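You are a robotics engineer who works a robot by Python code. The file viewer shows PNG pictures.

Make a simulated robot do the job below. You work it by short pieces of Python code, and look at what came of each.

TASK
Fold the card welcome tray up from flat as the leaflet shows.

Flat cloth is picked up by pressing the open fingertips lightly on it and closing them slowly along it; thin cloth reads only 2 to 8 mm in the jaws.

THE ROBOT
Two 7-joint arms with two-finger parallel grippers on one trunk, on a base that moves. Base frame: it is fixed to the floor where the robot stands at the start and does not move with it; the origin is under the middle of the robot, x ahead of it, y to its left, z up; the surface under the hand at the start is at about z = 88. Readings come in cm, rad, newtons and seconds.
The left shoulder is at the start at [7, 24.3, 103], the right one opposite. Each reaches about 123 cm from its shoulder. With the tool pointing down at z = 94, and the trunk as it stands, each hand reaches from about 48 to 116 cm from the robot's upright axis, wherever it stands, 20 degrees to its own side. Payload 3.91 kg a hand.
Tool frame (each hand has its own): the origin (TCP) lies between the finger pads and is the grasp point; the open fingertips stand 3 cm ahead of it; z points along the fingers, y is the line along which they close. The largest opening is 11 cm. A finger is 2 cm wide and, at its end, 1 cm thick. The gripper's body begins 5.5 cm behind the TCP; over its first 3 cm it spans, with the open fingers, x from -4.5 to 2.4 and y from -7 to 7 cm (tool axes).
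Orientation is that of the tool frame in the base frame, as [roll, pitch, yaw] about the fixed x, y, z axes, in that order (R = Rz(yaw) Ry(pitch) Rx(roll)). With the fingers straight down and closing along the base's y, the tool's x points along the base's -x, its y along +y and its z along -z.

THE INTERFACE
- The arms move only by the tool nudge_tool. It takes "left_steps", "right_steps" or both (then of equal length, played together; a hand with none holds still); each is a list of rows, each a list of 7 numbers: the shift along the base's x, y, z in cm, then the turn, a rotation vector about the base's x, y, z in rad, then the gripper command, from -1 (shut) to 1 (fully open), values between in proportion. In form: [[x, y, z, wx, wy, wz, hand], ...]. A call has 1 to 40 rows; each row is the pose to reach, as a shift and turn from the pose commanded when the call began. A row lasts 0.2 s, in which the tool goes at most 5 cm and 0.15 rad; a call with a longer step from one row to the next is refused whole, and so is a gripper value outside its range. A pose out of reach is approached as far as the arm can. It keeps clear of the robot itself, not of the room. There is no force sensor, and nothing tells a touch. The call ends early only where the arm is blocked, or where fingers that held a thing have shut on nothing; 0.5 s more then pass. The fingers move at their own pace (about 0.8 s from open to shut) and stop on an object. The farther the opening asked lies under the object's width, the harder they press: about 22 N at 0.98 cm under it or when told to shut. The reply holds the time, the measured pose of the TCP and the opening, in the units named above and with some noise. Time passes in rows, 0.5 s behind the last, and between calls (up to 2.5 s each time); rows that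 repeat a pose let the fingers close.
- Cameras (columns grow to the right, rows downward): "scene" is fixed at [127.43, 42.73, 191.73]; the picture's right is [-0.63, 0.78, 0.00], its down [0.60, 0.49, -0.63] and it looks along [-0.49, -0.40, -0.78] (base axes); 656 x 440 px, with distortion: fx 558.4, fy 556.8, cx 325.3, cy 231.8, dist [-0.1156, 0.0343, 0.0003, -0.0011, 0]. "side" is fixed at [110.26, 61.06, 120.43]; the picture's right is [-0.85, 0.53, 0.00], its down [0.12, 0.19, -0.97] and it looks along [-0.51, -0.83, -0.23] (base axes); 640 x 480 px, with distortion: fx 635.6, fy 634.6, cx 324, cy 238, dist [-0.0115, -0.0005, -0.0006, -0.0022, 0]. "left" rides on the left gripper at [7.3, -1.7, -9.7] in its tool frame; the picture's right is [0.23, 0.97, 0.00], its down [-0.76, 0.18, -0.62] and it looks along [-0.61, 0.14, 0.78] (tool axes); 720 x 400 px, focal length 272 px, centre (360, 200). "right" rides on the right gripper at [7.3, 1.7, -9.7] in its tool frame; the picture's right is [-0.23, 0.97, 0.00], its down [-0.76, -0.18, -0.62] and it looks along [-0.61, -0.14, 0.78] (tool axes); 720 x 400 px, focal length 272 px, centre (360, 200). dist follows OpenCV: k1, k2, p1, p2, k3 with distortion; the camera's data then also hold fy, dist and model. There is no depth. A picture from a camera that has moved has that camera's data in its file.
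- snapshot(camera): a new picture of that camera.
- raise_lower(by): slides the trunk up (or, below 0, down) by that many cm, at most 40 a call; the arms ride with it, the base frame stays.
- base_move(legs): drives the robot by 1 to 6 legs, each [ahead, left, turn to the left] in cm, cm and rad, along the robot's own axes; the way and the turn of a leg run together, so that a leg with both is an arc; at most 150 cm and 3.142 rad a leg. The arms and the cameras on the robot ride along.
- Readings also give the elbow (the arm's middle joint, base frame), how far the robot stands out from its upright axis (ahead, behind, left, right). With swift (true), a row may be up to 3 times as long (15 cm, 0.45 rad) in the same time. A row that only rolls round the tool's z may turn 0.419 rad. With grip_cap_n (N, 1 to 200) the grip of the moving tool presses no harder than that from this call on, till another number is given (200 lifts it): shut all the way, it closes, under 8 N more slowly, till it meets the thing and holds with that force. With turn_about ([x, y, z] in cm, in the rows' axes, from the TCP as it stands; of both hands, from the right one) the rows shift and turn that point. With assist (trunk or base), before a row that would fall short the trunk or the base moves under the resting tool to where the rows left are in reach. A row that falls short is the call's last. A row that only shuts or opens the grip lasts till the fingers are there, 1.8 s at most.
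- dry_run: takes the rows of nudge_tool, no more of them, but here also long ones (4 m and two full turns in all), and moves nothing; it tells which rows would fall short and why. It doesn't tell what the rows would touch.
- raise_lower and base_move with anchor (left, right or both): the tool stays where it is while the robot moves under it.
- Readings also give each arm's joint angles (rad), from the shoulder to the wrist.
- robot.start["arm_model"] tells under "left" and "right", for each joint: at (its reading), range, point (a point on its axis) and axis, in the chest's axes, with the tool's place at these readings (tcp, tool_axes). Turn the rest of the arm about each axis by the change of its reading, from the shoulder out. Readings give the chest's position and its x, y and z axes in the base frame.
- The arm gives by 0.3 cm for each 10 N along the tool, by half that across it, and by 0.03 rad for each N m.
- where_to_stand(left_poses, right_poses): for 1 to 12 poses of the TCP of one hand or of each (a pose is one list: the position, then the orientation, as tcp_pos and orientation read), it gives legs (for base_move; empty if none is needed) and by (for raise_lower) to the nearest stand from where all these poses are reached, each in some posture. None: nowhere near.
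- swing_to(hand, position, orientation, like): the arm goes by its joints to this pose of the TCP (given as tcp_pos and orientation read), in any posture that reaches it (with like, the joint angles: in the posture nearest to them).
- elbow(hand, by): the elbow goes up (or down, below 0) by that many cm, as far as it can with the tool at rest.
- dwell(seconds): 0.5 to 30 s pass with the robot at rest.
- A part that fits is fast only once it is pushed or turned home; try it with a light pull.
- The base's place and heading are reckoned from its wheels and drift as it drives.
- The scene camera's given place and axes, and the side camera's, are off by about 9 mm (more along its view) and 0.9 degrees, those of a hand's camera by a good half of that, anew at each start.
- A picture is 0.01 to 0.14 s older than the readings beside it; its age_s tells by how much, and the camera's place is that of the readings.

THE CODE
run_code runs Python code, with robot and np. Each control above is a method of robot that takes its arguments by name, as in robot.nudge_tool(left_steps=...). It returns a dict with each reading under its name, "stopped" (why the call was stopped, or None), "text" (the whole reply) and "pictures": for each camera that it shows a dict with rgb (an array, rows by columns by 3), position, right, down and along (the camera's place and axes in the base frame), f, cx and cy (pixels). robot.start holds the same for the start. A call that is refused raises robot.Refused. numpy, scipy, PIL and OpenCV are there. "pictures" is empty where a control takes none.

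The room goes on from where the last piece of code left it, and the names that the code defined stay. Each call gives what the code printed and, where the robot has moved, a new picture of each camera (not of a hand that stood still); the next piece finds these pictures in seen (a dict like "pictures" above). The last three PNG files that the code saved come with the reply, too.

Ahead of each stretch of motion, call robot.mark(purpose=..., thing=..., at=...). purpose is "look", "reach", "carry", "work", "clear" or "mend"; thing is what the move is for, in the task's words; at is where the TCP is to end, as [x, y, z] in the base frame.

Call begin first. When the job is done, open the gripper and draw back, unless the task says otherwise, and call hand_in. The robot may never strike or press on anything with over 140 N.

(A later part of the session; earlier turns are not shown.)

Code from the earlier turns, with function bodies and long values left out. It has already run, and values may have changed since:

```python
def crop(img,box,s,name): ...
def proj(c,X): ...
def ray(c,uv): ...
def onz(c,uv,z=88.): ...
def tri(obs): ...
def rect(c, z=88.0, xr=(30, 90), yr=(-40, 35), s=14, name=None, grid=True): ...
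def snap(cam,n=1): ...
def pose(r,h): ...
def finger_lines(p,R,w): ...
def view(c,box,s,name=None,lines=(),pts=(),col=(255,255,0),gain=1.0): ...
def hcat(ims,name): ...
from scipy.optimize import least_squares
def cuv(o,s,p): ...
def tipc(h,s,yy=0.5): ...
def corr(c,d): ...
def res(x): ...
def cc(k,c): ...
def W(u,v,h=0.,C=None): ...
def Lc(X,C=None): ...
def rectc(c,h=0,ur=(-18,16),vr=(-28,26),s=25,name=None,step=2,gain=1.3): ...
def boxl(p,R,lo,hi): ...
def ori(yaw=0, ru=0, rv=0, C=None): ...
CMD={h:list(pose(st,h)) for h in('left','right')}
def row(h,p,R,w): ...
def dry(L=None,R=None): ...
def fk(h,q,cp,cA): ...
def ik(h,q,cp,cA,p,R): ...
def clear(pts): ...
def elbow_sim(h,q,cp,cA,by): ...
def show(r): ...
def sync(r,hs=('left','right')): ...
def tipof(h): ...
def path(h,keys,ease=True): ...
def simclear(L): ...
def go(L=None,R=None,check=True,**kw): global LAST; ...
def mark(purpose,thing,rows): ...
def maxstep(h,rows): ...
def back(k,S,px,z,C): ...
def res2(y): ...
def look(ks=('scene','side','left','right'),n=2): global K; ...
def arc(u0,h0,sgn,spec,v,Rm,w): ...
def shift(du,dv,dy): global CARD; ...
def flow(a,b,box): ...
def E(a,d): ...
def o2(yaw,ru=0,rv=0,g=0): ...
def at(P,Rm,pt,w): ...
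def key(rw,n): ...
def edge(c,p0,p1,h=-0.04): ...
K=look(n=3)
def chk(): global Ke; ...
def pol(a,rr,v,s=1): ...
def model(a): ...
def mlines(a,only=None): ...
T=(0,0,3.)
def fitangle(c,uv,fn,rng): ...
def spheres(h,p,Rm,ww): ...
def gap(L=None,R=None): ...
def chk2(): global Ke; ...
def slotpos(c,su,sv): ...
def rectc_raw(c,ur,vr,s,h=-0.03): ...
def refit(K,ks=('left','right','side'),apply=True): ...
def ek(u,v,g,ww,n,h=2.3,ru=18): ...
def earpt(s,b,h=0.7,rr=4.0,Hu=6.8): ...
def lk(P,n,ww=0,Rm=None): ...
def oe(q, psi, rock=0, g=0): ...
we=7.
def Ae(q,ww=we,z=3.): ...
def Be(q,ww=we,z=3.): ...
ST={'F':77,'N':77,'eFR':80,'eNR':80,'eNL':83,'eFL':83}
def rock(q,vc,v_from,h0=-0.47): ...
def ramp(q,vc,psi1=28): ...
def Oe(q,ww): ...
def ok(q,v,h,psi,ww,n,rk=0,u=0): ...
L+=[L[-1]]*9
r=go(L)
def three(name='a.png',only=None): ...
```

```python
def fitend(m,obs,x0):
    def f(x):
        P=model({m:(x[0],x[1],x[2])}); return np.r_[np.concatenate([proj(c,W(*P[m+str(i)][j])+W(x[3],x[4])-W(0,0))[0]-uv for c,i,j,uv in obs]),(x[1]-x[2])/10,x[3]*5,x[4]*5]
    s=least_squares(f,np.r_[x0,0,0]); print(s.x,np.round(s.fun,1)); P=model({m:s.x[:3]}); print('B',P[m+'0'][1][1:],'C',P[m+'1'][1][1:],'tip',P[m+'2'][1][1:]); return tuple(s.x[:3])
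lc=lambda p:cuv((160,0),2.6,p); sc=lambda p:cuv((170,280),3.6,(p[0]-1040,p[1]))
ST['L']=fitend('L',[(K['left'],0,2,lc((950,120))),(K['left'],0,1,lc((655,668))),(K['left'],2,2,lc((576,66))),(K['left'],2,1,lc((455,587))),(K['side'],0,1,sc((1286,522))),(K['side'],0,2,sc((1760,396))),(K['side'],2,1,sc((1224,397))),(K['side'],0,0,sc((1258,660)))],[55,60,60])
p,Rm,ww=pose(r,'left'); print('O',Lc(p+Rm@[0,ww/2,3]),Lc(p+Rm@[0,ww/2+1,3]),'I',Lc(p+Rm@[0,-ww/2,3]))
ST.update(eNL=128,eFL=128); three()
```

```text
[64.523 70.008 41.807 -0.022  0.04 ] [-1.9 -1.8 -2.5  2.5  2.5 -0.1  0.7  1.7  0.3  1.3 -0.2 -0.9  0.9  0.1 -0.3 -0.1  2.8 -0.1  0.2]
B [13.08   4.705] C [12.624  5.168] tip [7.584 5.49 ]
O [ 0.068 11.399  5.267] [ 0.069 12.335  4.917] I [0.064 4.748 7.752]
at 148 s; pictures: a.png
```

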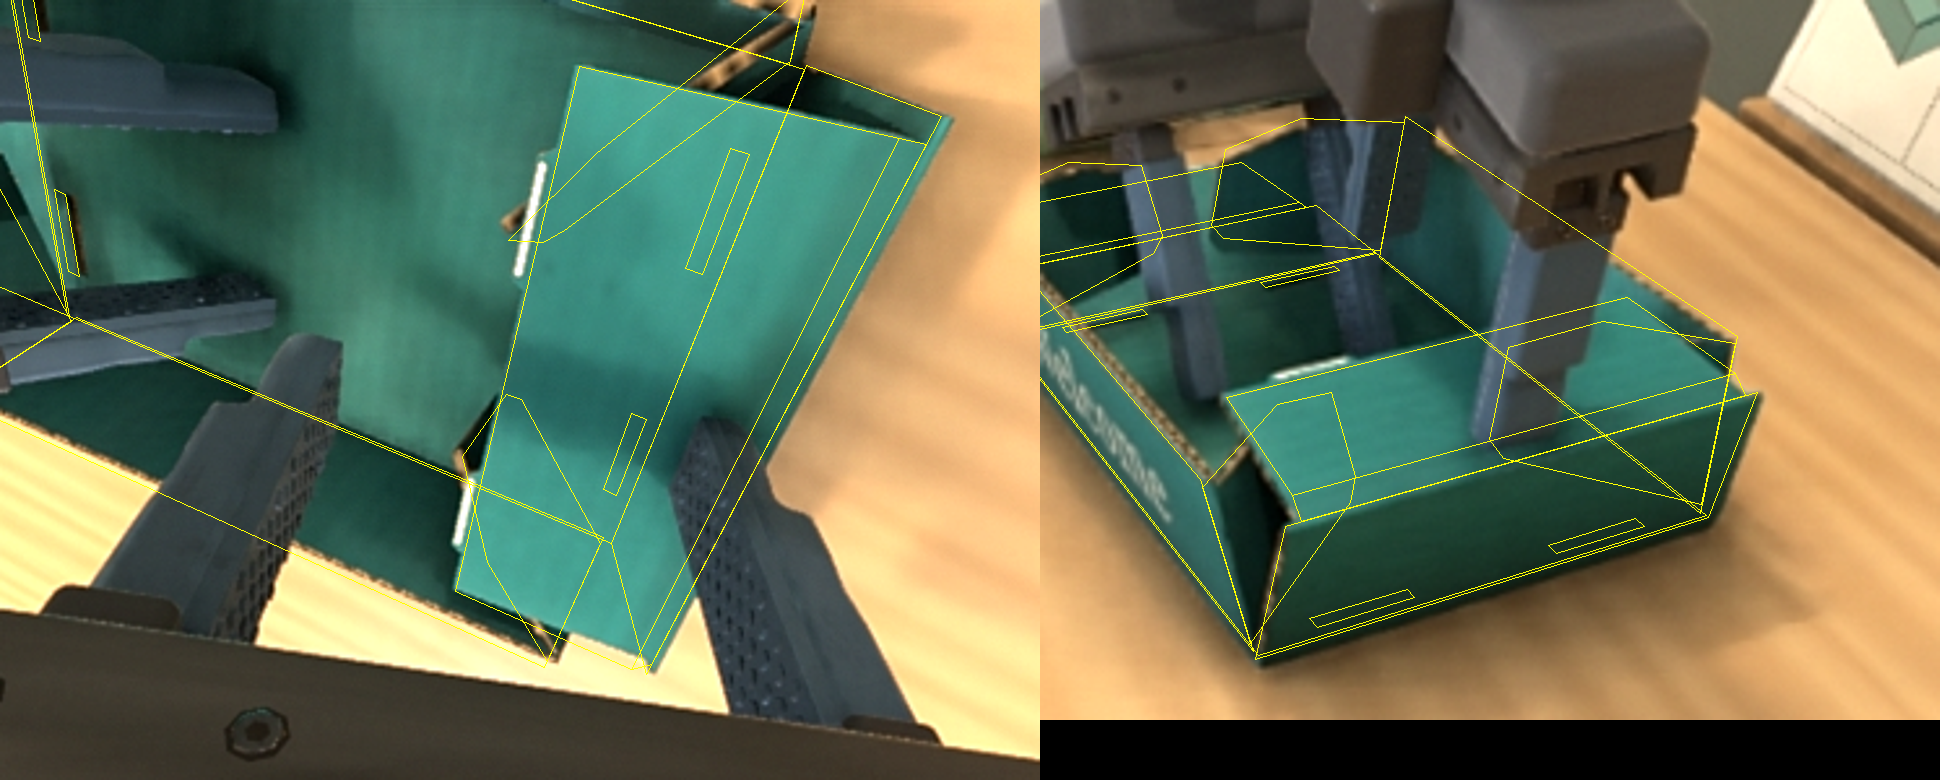

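```python
def ik_(q,v,h,psi,ww,n,rk=0,u=0): return key(at((u,q*v,h),oe(q,psi,rk),Oe(-q,ww),ww),n)
L=path('left',[ok(1,11.15,5.05,22,6.0,2),ok(1,11.15,5.1,22,2.3,5),ik_(1,9.05,6.5,0,2.6,4),ik_(1,9.05,6.6,3,5.0,3),ik_(1,9.05,6.6,29,5.4,5)])
print(maxstep('left',L),simclear(L),gap(L)); print([np.round(Lc(p+Rm@Oe(1,ww))[1:],1) for p,Rm,ww in L[6:]])
mark('mend','left end wall of the tray (take it between the fingers)',L); r=go(L)
look(n=2); ST.update(L=(62,55,38),eNL=85,eFL=85); three(only=['L0','L1','L2','eNL','eFL'])
```

```text
(np.float64(0.6071433039419508), 0.13199052468207112) 10.60755969755113 2.46
[array([11.1,  5.1]), array([11.3,  5.3]), array([11.4,  5.8]), array([11.5,  6.3]), array([11.7,  6.5]), array([12.3,  6.5]), array([13.4,  6.4]), array([14. ,  6.3]), array([14.1,  6. ]), array([14.1,  5.4]), array([14. ,  4.8]), array([13.8,  4.2]), array([13.8,  4. ])]
stopped: None t 152.1
left tcp [83.1  15.16 96.34] err [-0.049  0.177  0.205] [-0.001 -0.005 -0.001] w 5.27 tip(card) [-0.041 11.586  5.497] 
    q [ 1.473  0.716 -1.908  1.56  -1.208  0.82  -2.543] elbow [49.81, 57.17, 133.09] signclear 11.1
right tcp [82.95 -1.57 91.46] err [0.187 0.039 0.521] [-0.005  0.001  0.002] w 4.48 tip(card) [ 0.185 -2.434  0.514] 
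    q [ 1.222  0.531 -1.607  1.491 -1.602  0.974 -0.658] elbow [52.54, -48.31, 121.97] signclear 30.8
at 152 s; pictures: scene, left, side, a.png
```

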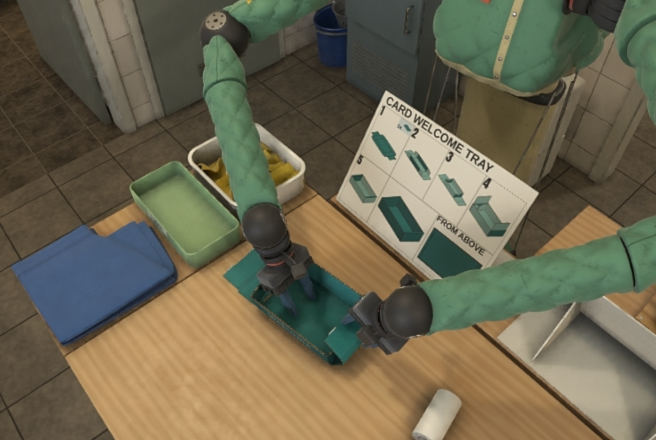

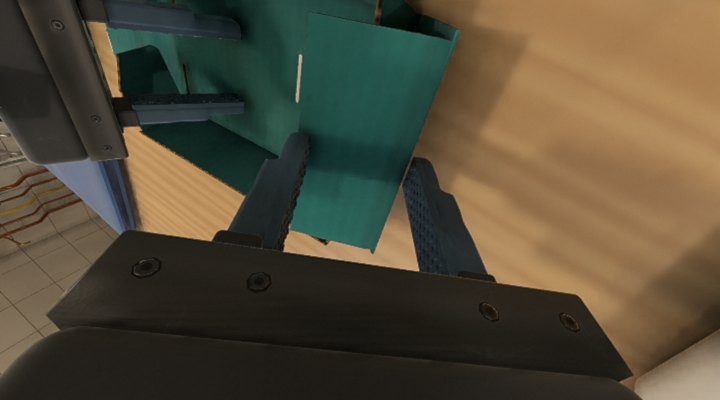

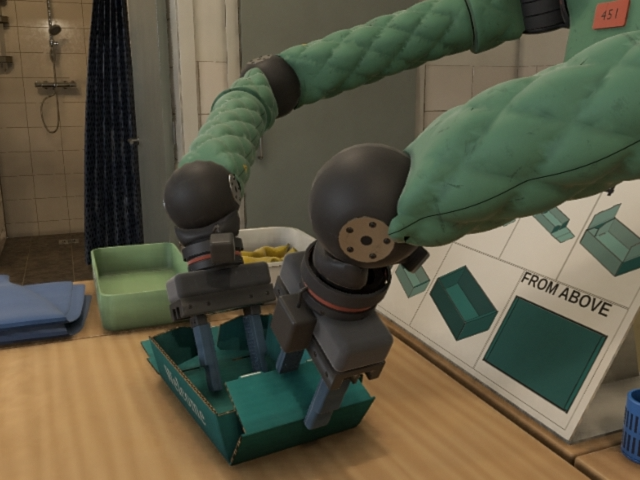

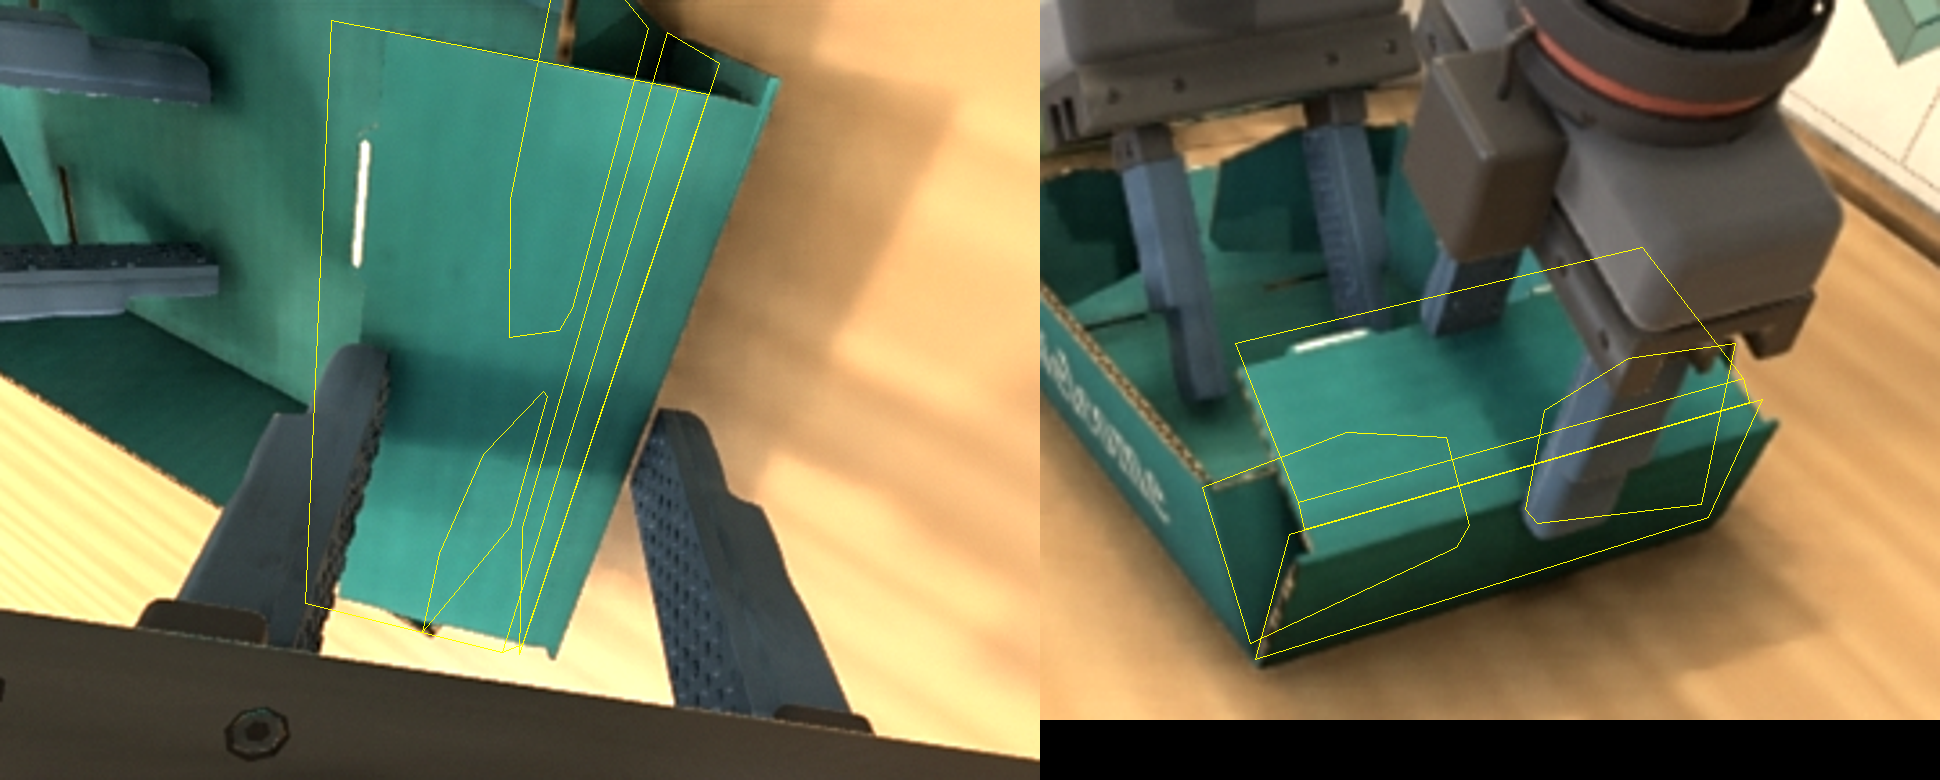

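```python
CMD['left'][0]=CMD['left'][0]+[-0.04,0.17,0.12]
def two(q,O_,I_,n,u=0):
    d=np.array(O_,float)-np.array(I_); ww=float(np.hypot(*d)); psi=np.degrees(np.arctan2(-d[1],d[0])); return ok(q,O_[0],O_[1],psi,ww,n,u=u)
L=path('left',[two(1,(14.7,3.75),(9.25,6.7),2),two(1,(13.9,2.9),(9.25,6.7),3),two(1,(12.6,3.75),(8.5,6.75),3),two(1,(10.9,4.2),(7.3,6.6),4)]); L+=[L[-1]]*4
print(maxstep('left',L),simclear(L),gap(L))
mark('work','left end wall of the tray (stand it up)',L); r=go(L)
look(n=2); ST.update(L=(90,40,30),eNL=89,eFL=89); three(only=['L0','L1','L2','eNL','eFL'])
view(K['right'],(100,0,660,200),3,'b.png',gain=1.8);
```

```text
(np.float64(0.5163532887964181), 0.09100795893875419) 8.020607864064148 7.69
stopped: None t 155.4
left tcp [83.16 12.95 95.94] err [ 0.061  0.068 -0.176] [ 0.001 -0.002  0.001] w 4.41 tip(card) [0.066 9.173 5.222] 
    q [ 1.422  0.707 -1.85   1.548 -1.162  0.794 -2.583] elbow [49.88, 56.55, 131.57] signclear 9.7
right tcp [82.95 -1.57 91.46] err [0.187 0.039 0.521] [-0.005  0.001  0.002] w 4.48 tip(card) [ 0.185 -2.434  0.514] 
    q [ 1.222  0.531 -1.607  1.491 -1.602  0.974 -0.658] elbow [52.72, -48.48, 122.11] signclear 30.8
at 155 s; pictures: scene, left, side, a.png, b.png
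```

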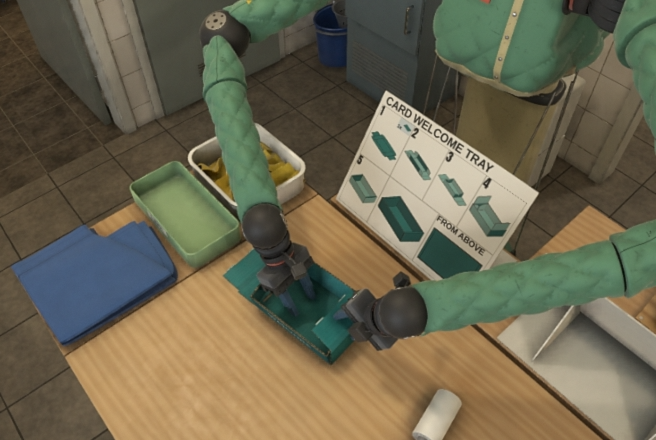

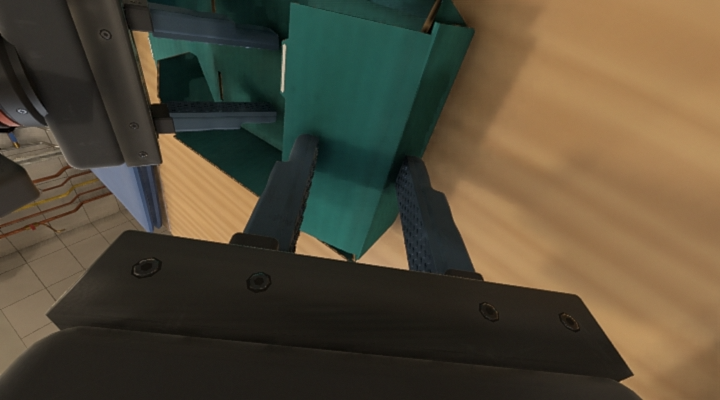

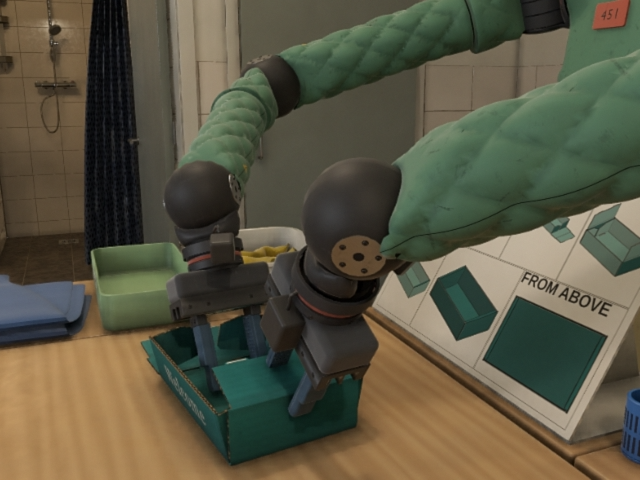

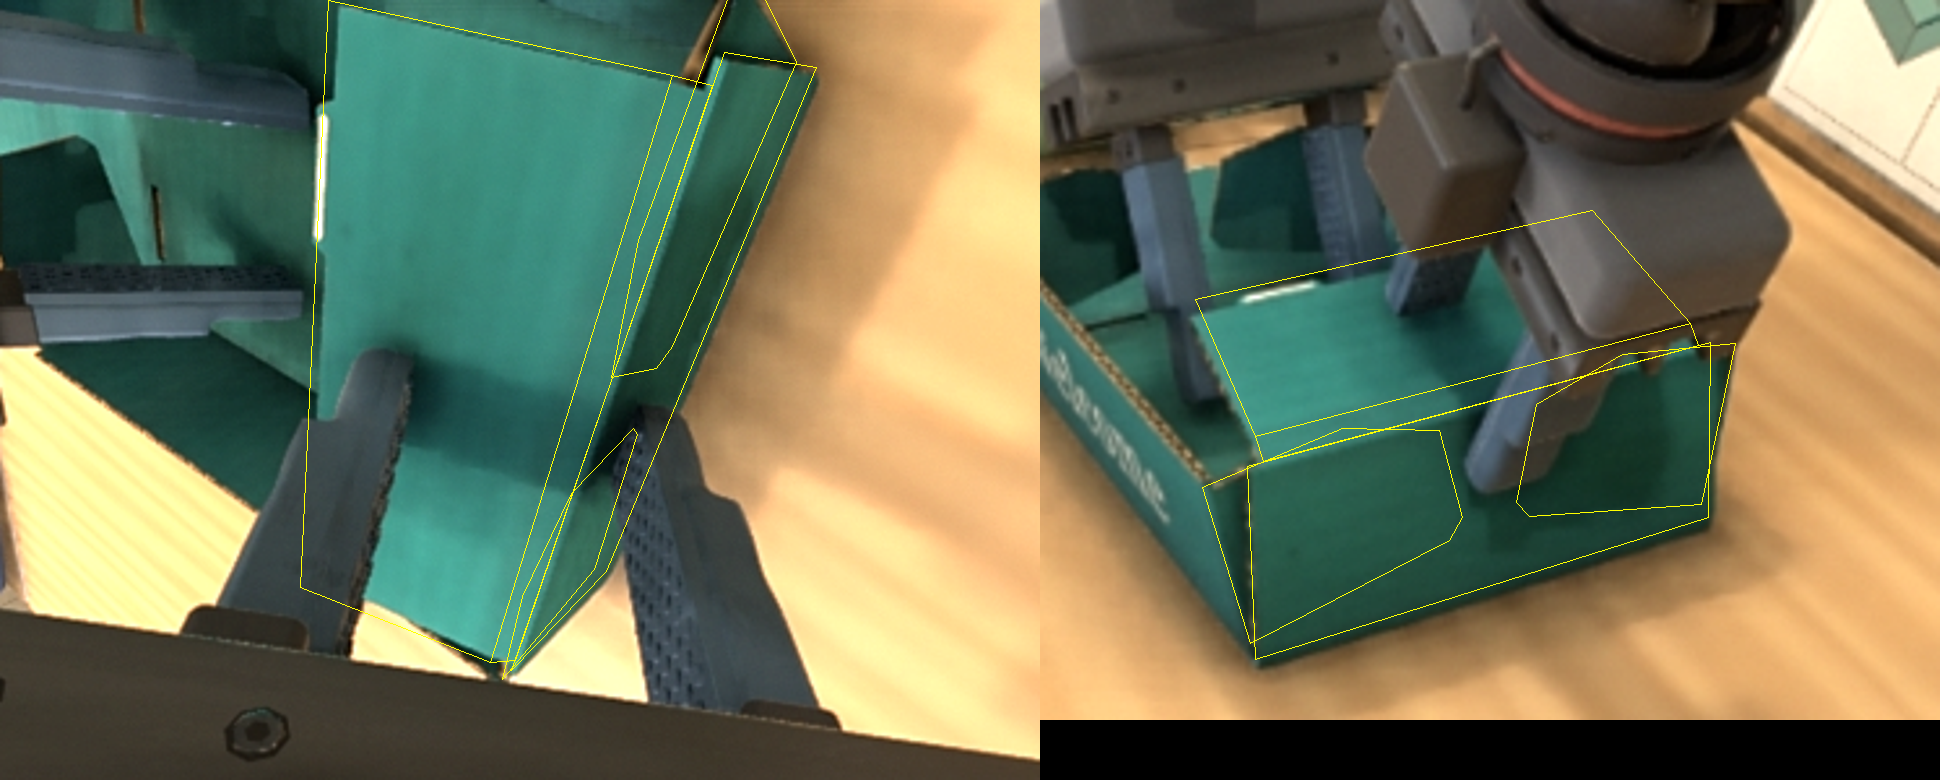

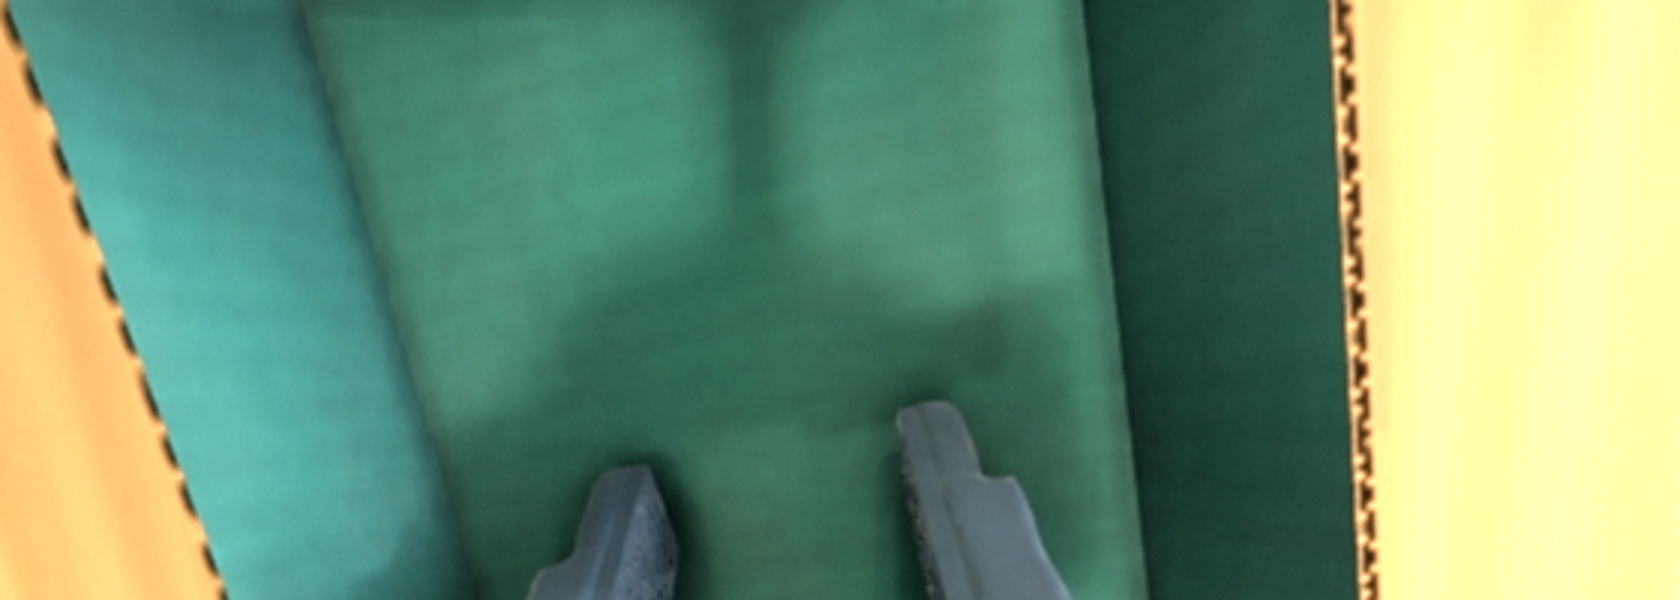

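```python
L=path('left',[two(1,(10.9,4.15),(6.95,5.7),3),two(1,(10.92,4.0),(7.2,4.0),5),two(1,(10.92,3.1),(7.85,3.1),2),two(1,(10.92,2.45),(8.7,2.45),3)])
print(maxstep('left',L),simclear(L),gap(L))
mark('work','left inner wall of the tray (fold over the ears)',L); r=go(L,grip_cap_n=15)
look(n=2); ST.update(L=(90,70,85),eNL=90,eFL=90); three(only=['L0','L1','L2','F','N'])
```

```text
(np.float64(0.49231843415558524), 0.0985686240560883) 10.229789681406606 1.18
stopped: None t 158.2
left tcp [83.16 11.85 94.41] err [ 0.083 -0.078  0.74 ] [ 0.003 -0.004 -0.001] w 2.56 tip(card) [0.097 9.745 3.19 ] 
    q [ 1.628  0.475 -2.152  1.532 -1.499  1.014 -2.14 ] elbow [56.68, 46.07, 140.17] signclear 17.8
right tcp [82.95 -1.58 91.46] err [0.187 0.029 0.521] [-0.    -0.003 -0.001] w 4.48 tip(card) [ 0.201 -2.43   0.521] 
    q [ 1.22   0.525 -1.614  1.482 -1.597  0.963 -0.665] elbow [52.58, -48.36, 122.45] signclear 30.9
at 159 s; pictures: scene, left, side, a.png
```

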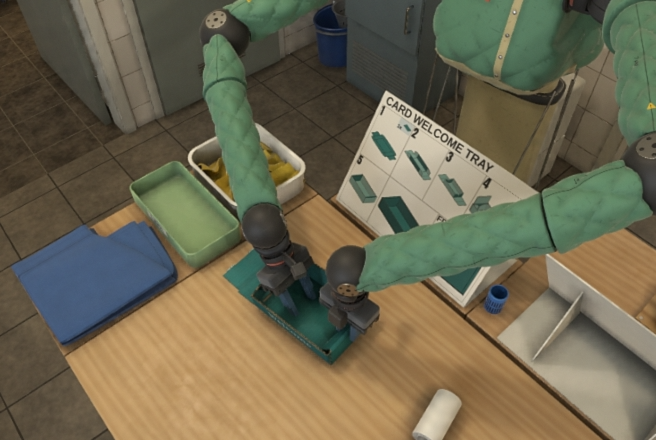

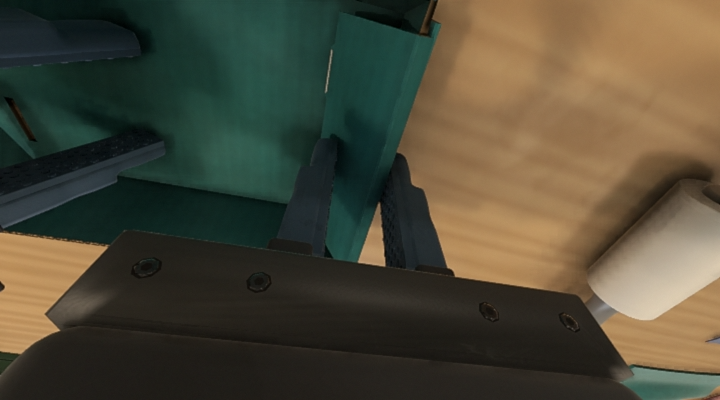

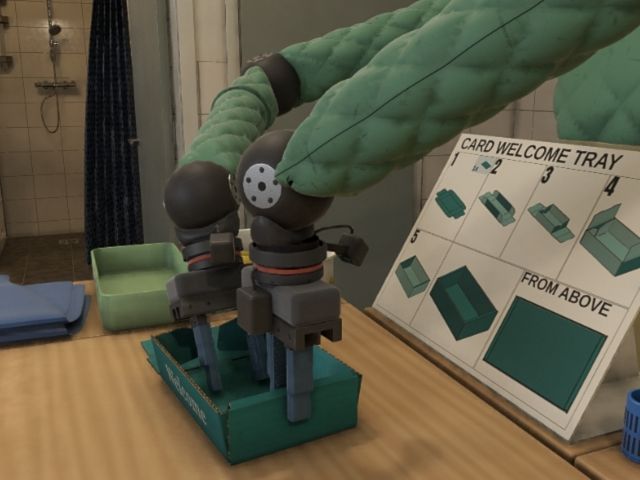

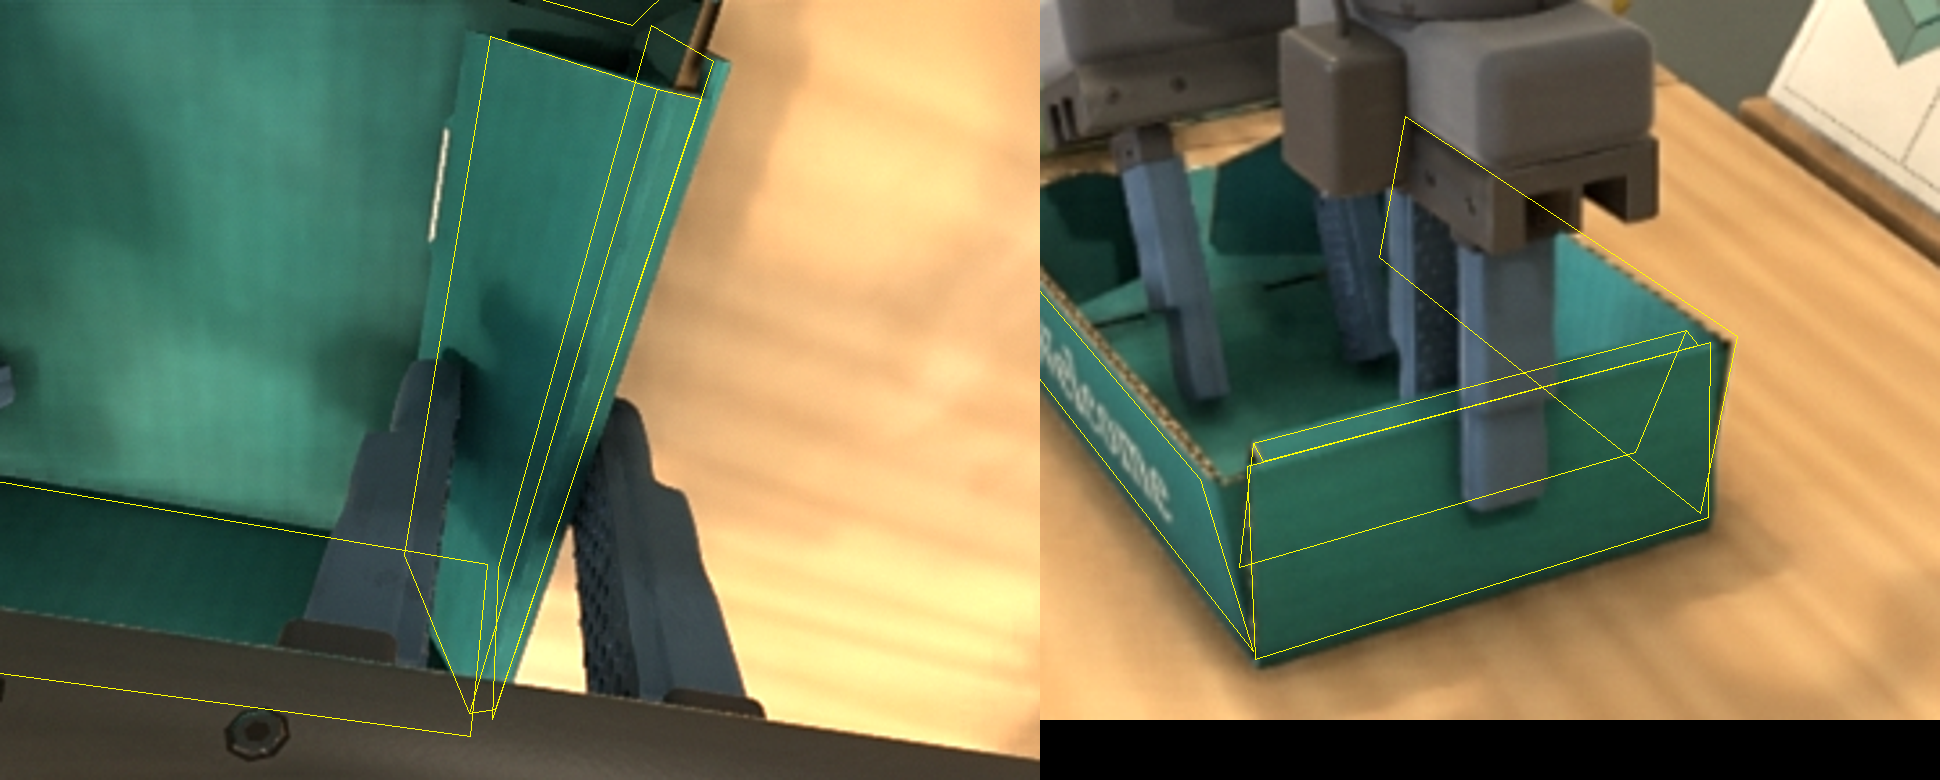

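```python
L=path('left',[two(1,(11.2,2.45),(9.35,2.45),3),two(1,(11.2,2.15),(9.9,2.15),3)])
mark('work','left inner wall of the tray (tabs into slots)',L); r=go(L)
look(n=2); ST.update(L=(90,85,90),F=82,N=82); three(only=['L0','L1','L2','F','N'])
view(K['left'],(300,0,480,160),7,'b.png',gain=2.2);
```

```text
stopped: None t 160.2
left tcp [83.21 12.27 93.72] err [ 0.116 -0.398  0.35 ] [-0.013 -0.004 -0.002] w 1.79 tip(card) [ 0.137 10.117  2.5  ] 
    q [ 1.62   0.487 -2.15   1.534 -1.503  1.    -2.15 ] elbow [56.21, 46.86, 139.47] signclear 17.2
right tcp [82.95 -1.58 91.46] err [0.187 0.029 0.521] [-0.    -0.002 -0.001] w 4.48 tip(card) [ 0.198 -2.43   0.521] 
    q [ 1.222  0.527 -1.614  1.485 -1.597  0.963 -0.661] elbow [52.58, -48.36, 122.45] signclear 31.0
at 162 s; pictures: scene, left, side, a.png, b.png
```

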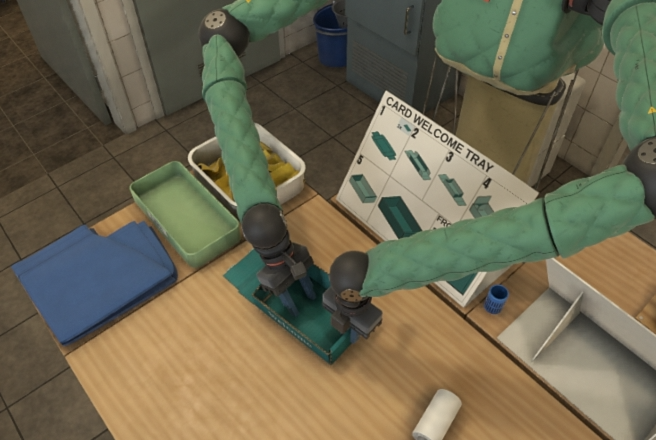

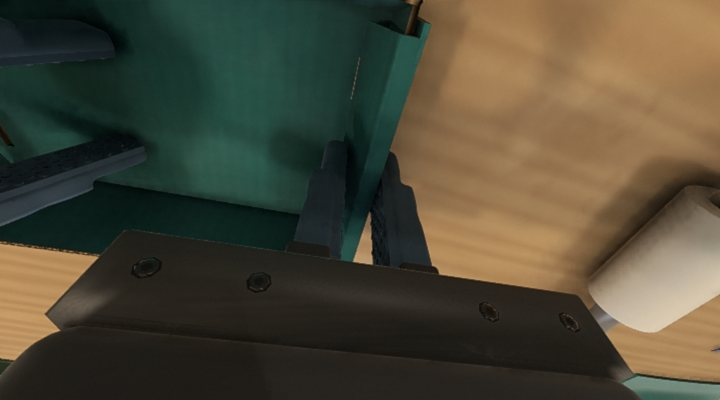

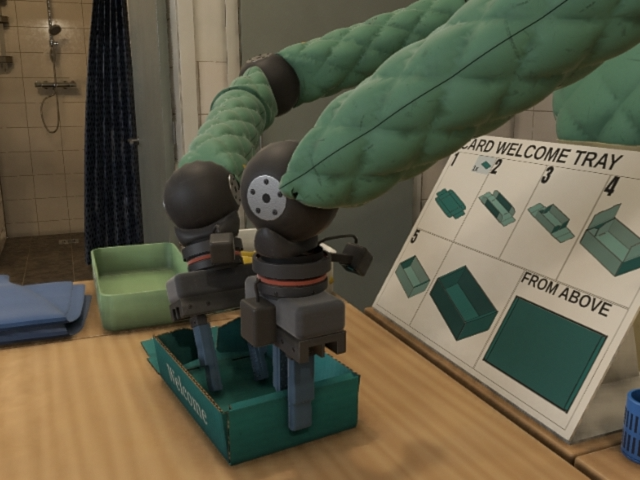

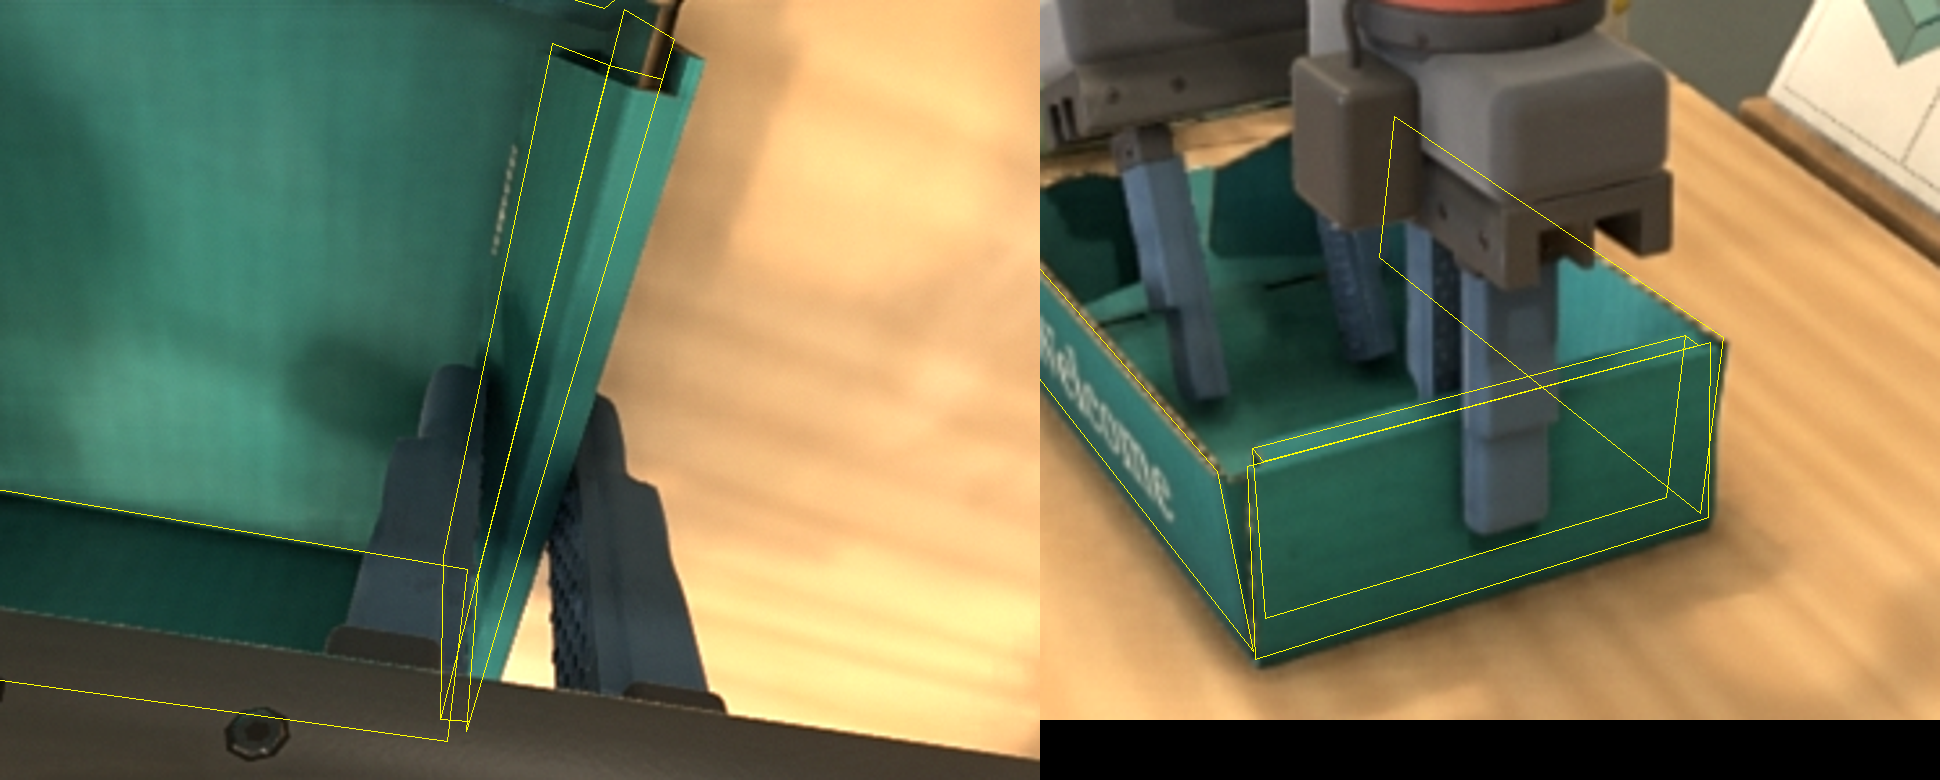

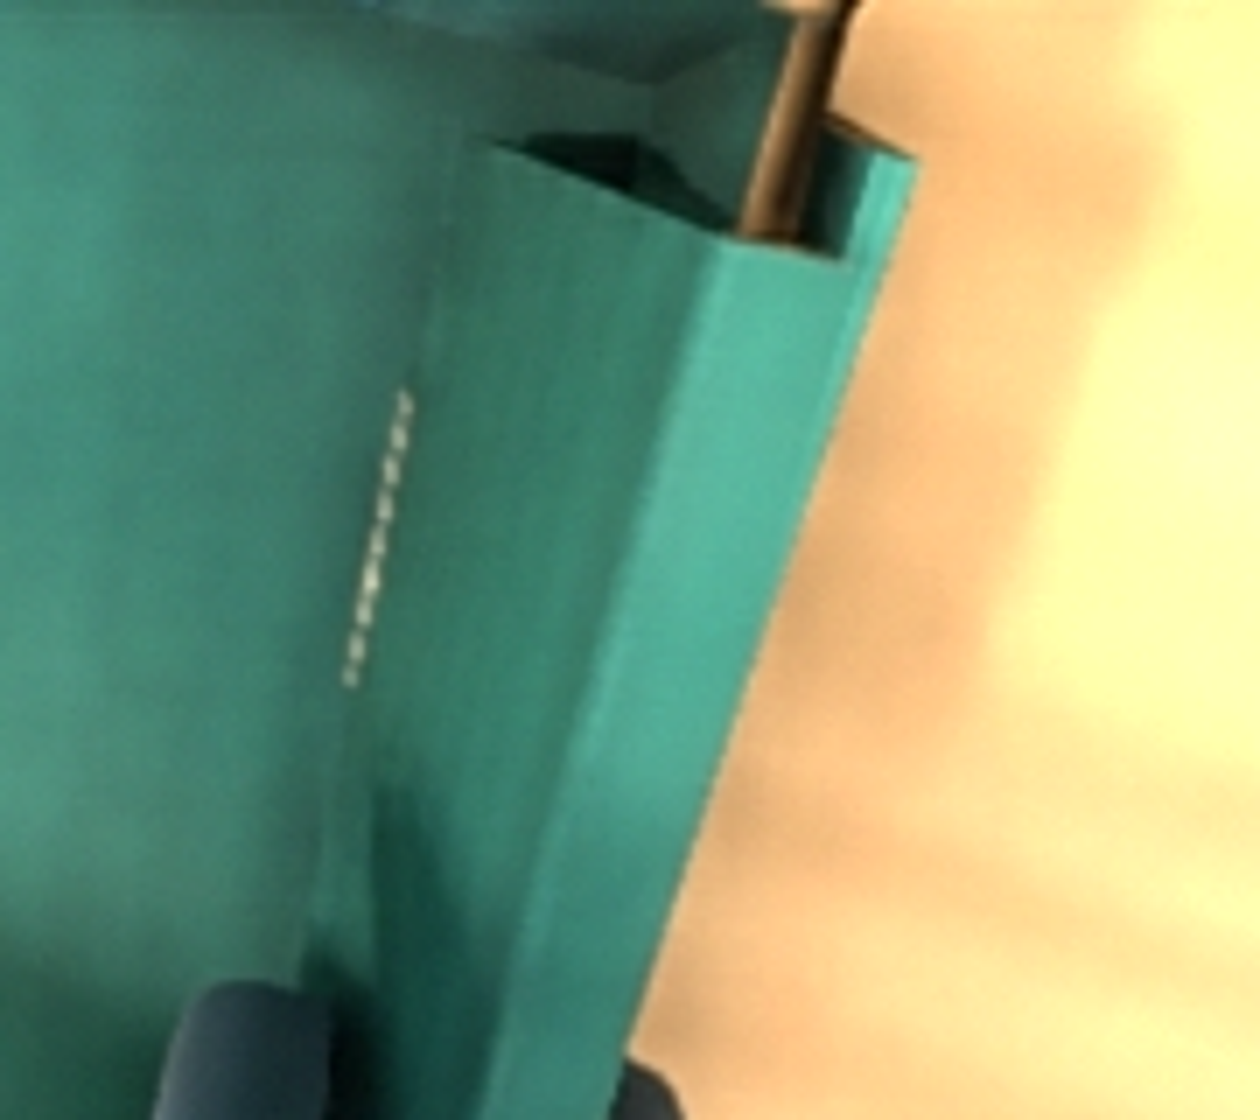

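```python
L=path('left',[two(1,(11.1,2.8),(9.8,2.8),4)])
mark('work','left inner wall of the tray (tabs into slots)',L); r=go(L)
look(n=2); three(only=['L0','L1','L2','F','N'])
view(K['left'],(300,0,480,160),7,'b.png',gain=2.2);print(r['text'][:60])
```

```text
stopped: None t 164.1
left tcp [83.08 12.43 93.91] err [-0.012 -0.138 -0.11 ] [-0.005  0.003 -0.002] w 1.5 tip(card) [-0.017 10.298  2.69 ] 
    q [ 1.623  0.487 -2.15   1.536 -1.501  1.011 -2.15 ] elbow [56.32, 46.58, 139.9] signclear 17.4
right tcp [82.94 -1.56 91.46] err [0.177 0.049 0.521] [-0.002  0.001 -0.001] w 4.48 tip(card) [ 0.179 -2.416  0.518] 
    q [ 1.222  0.529 -1.616  1.489 -1.599  0.963 -0.658] elbow [52.79, -48.27, 122.52] signclear 31.0
time: 164.1
left_tcp_pos: [83.08, 12.43, 93.91]
left_orienta
at 164 s; pictures: scene, left, side, a.png, b.png
```

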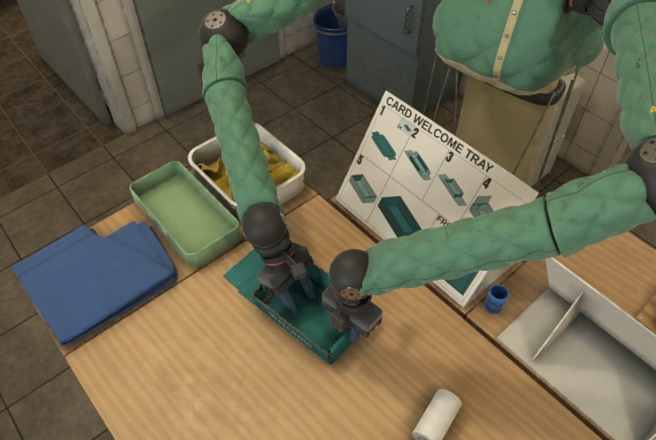

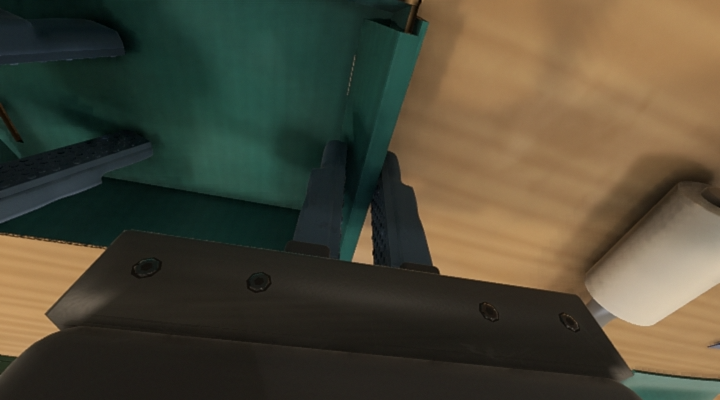

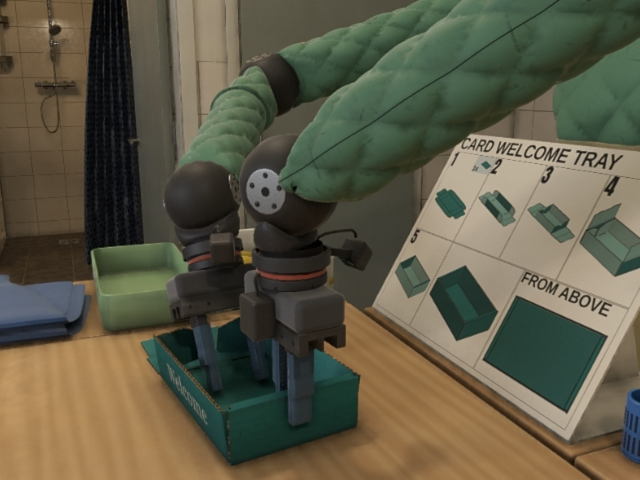

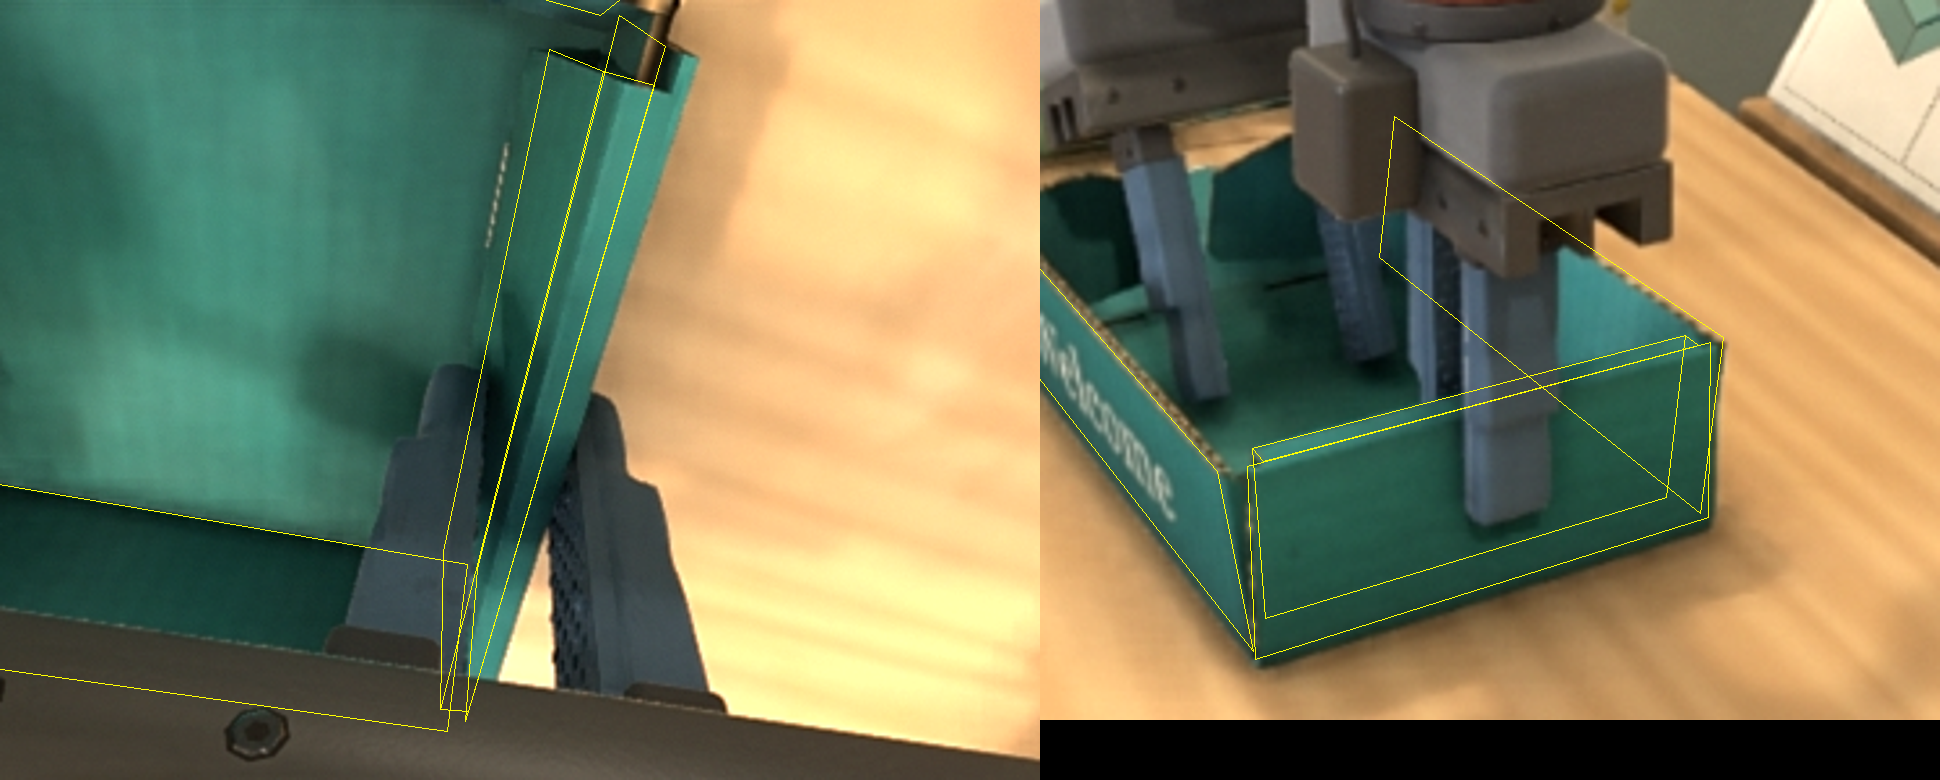

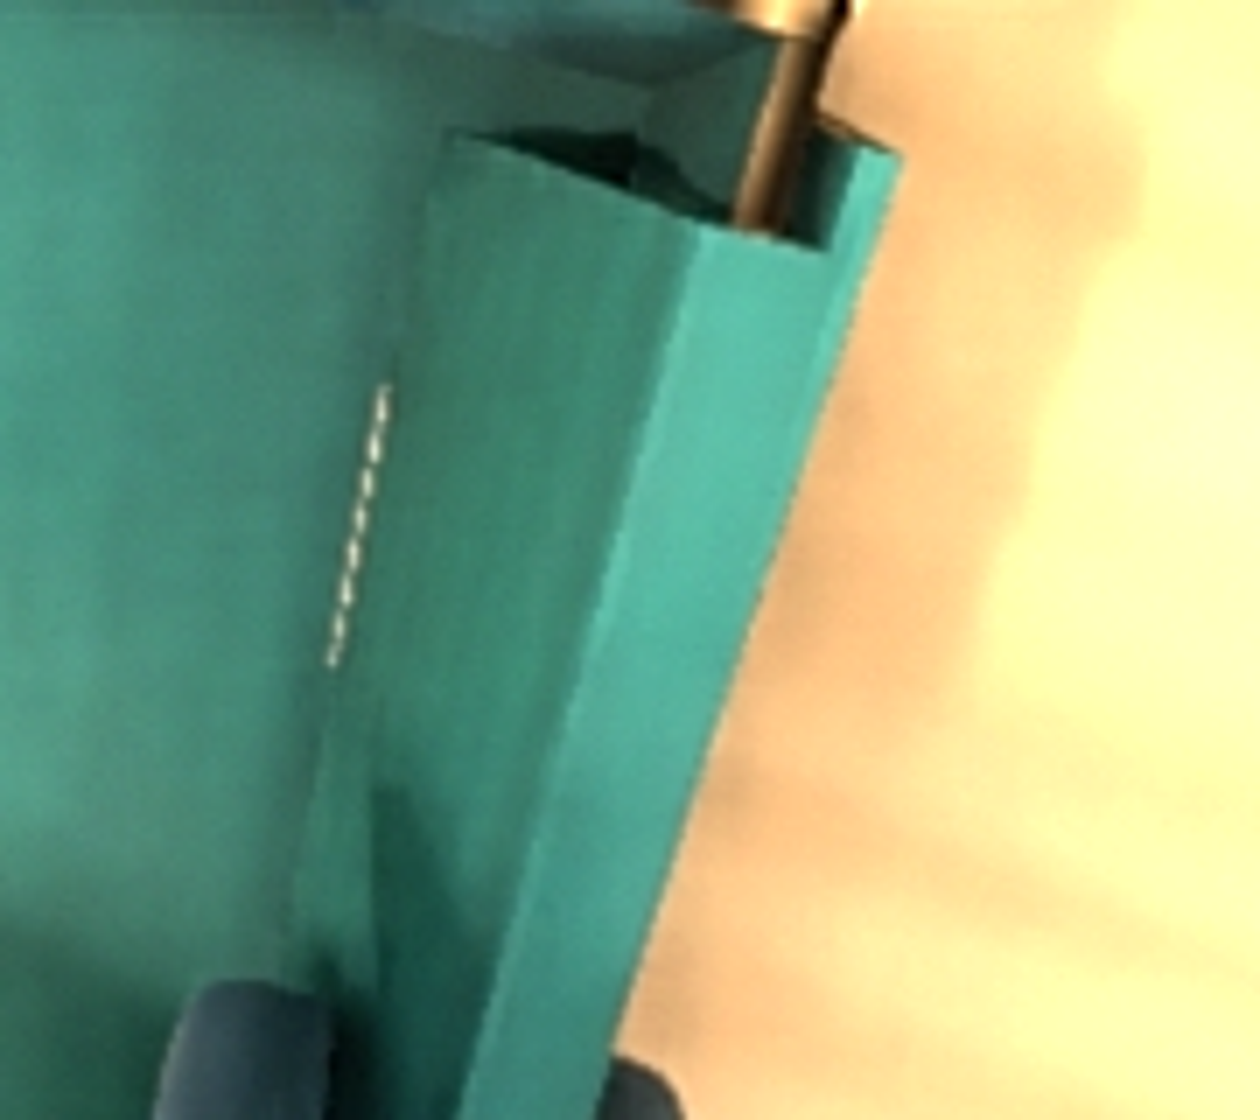

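```python
L=[at((0,v,2.75),oe(1,0),T,0) for v in (10.5,10.57,10.62,10.62,10.62,10.62)]
mark('work','left inner wall of the tray (tabs into slots)',L); r=go(L,grip_cap_n=20)
look(n=2); refit(K,apply=False); three(only=['L0','L1','L2','F','N'])
view(K['left'],(300,0,480,160),7,'b.png',gain=2.2);print(r['text'][-200:],r.keys())
```

```text
stopped: None t 165.7
left tcp [83.17 12.54 94.08] err [ 0.074 -0.198  0.11 ] [-0.009  0.    -0.002] w 1.06 tip(card) [ 0.079 10.398  2.86 ] 
    q [ 1.623  0.49  -2.149  1.538 -1.503  1.009 -2.152] elbow [56.38, 46.75, 139.73] signclear 17.4
right tcp [82.95 -1.56 91.46] err [0.187 0.049 0.521] [-0.     0.001 -0.001] w 4.48 tip(card) [ 0.189 -2.41   0.521] 
    q [ 1.222  0.529 -1.616  1.489 -1.599  0.963 -0.658] elbow [52.79, -48.27, 122.52] signclear 31.1
too few
, 10.5]
robot x, y, heading: [-0.23, 0.0, -0.004]
stands out: [89.8, 27.0, 56.9, 56.8]
chest position: [1.51, -0.0, 139.23]
chest axes: [[0.9999, 0.0, -0.0105], [0.0, 1.0, 0.0], [0.0105, 0.0, 0.9999]] dict_keys(['stopped', 'text', 'time', 'left_tcp_pos', 'left_orientation', 'left_gripper_width', 'left_joint angles', 'left_elbow', 'right_tcp_pos', 'right_orientation', 'right_gripper_width', 'right_joint angles', 'right_elbow', "left joints allow a turn about the tool's z of", 'trunk travel left (down, up)', 'robot x, y, heading', 'stands out', 'chest position', 'chest axes', 'pictures'])
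at 166 s; pictures: scene, left, side, a.png, b.png
```

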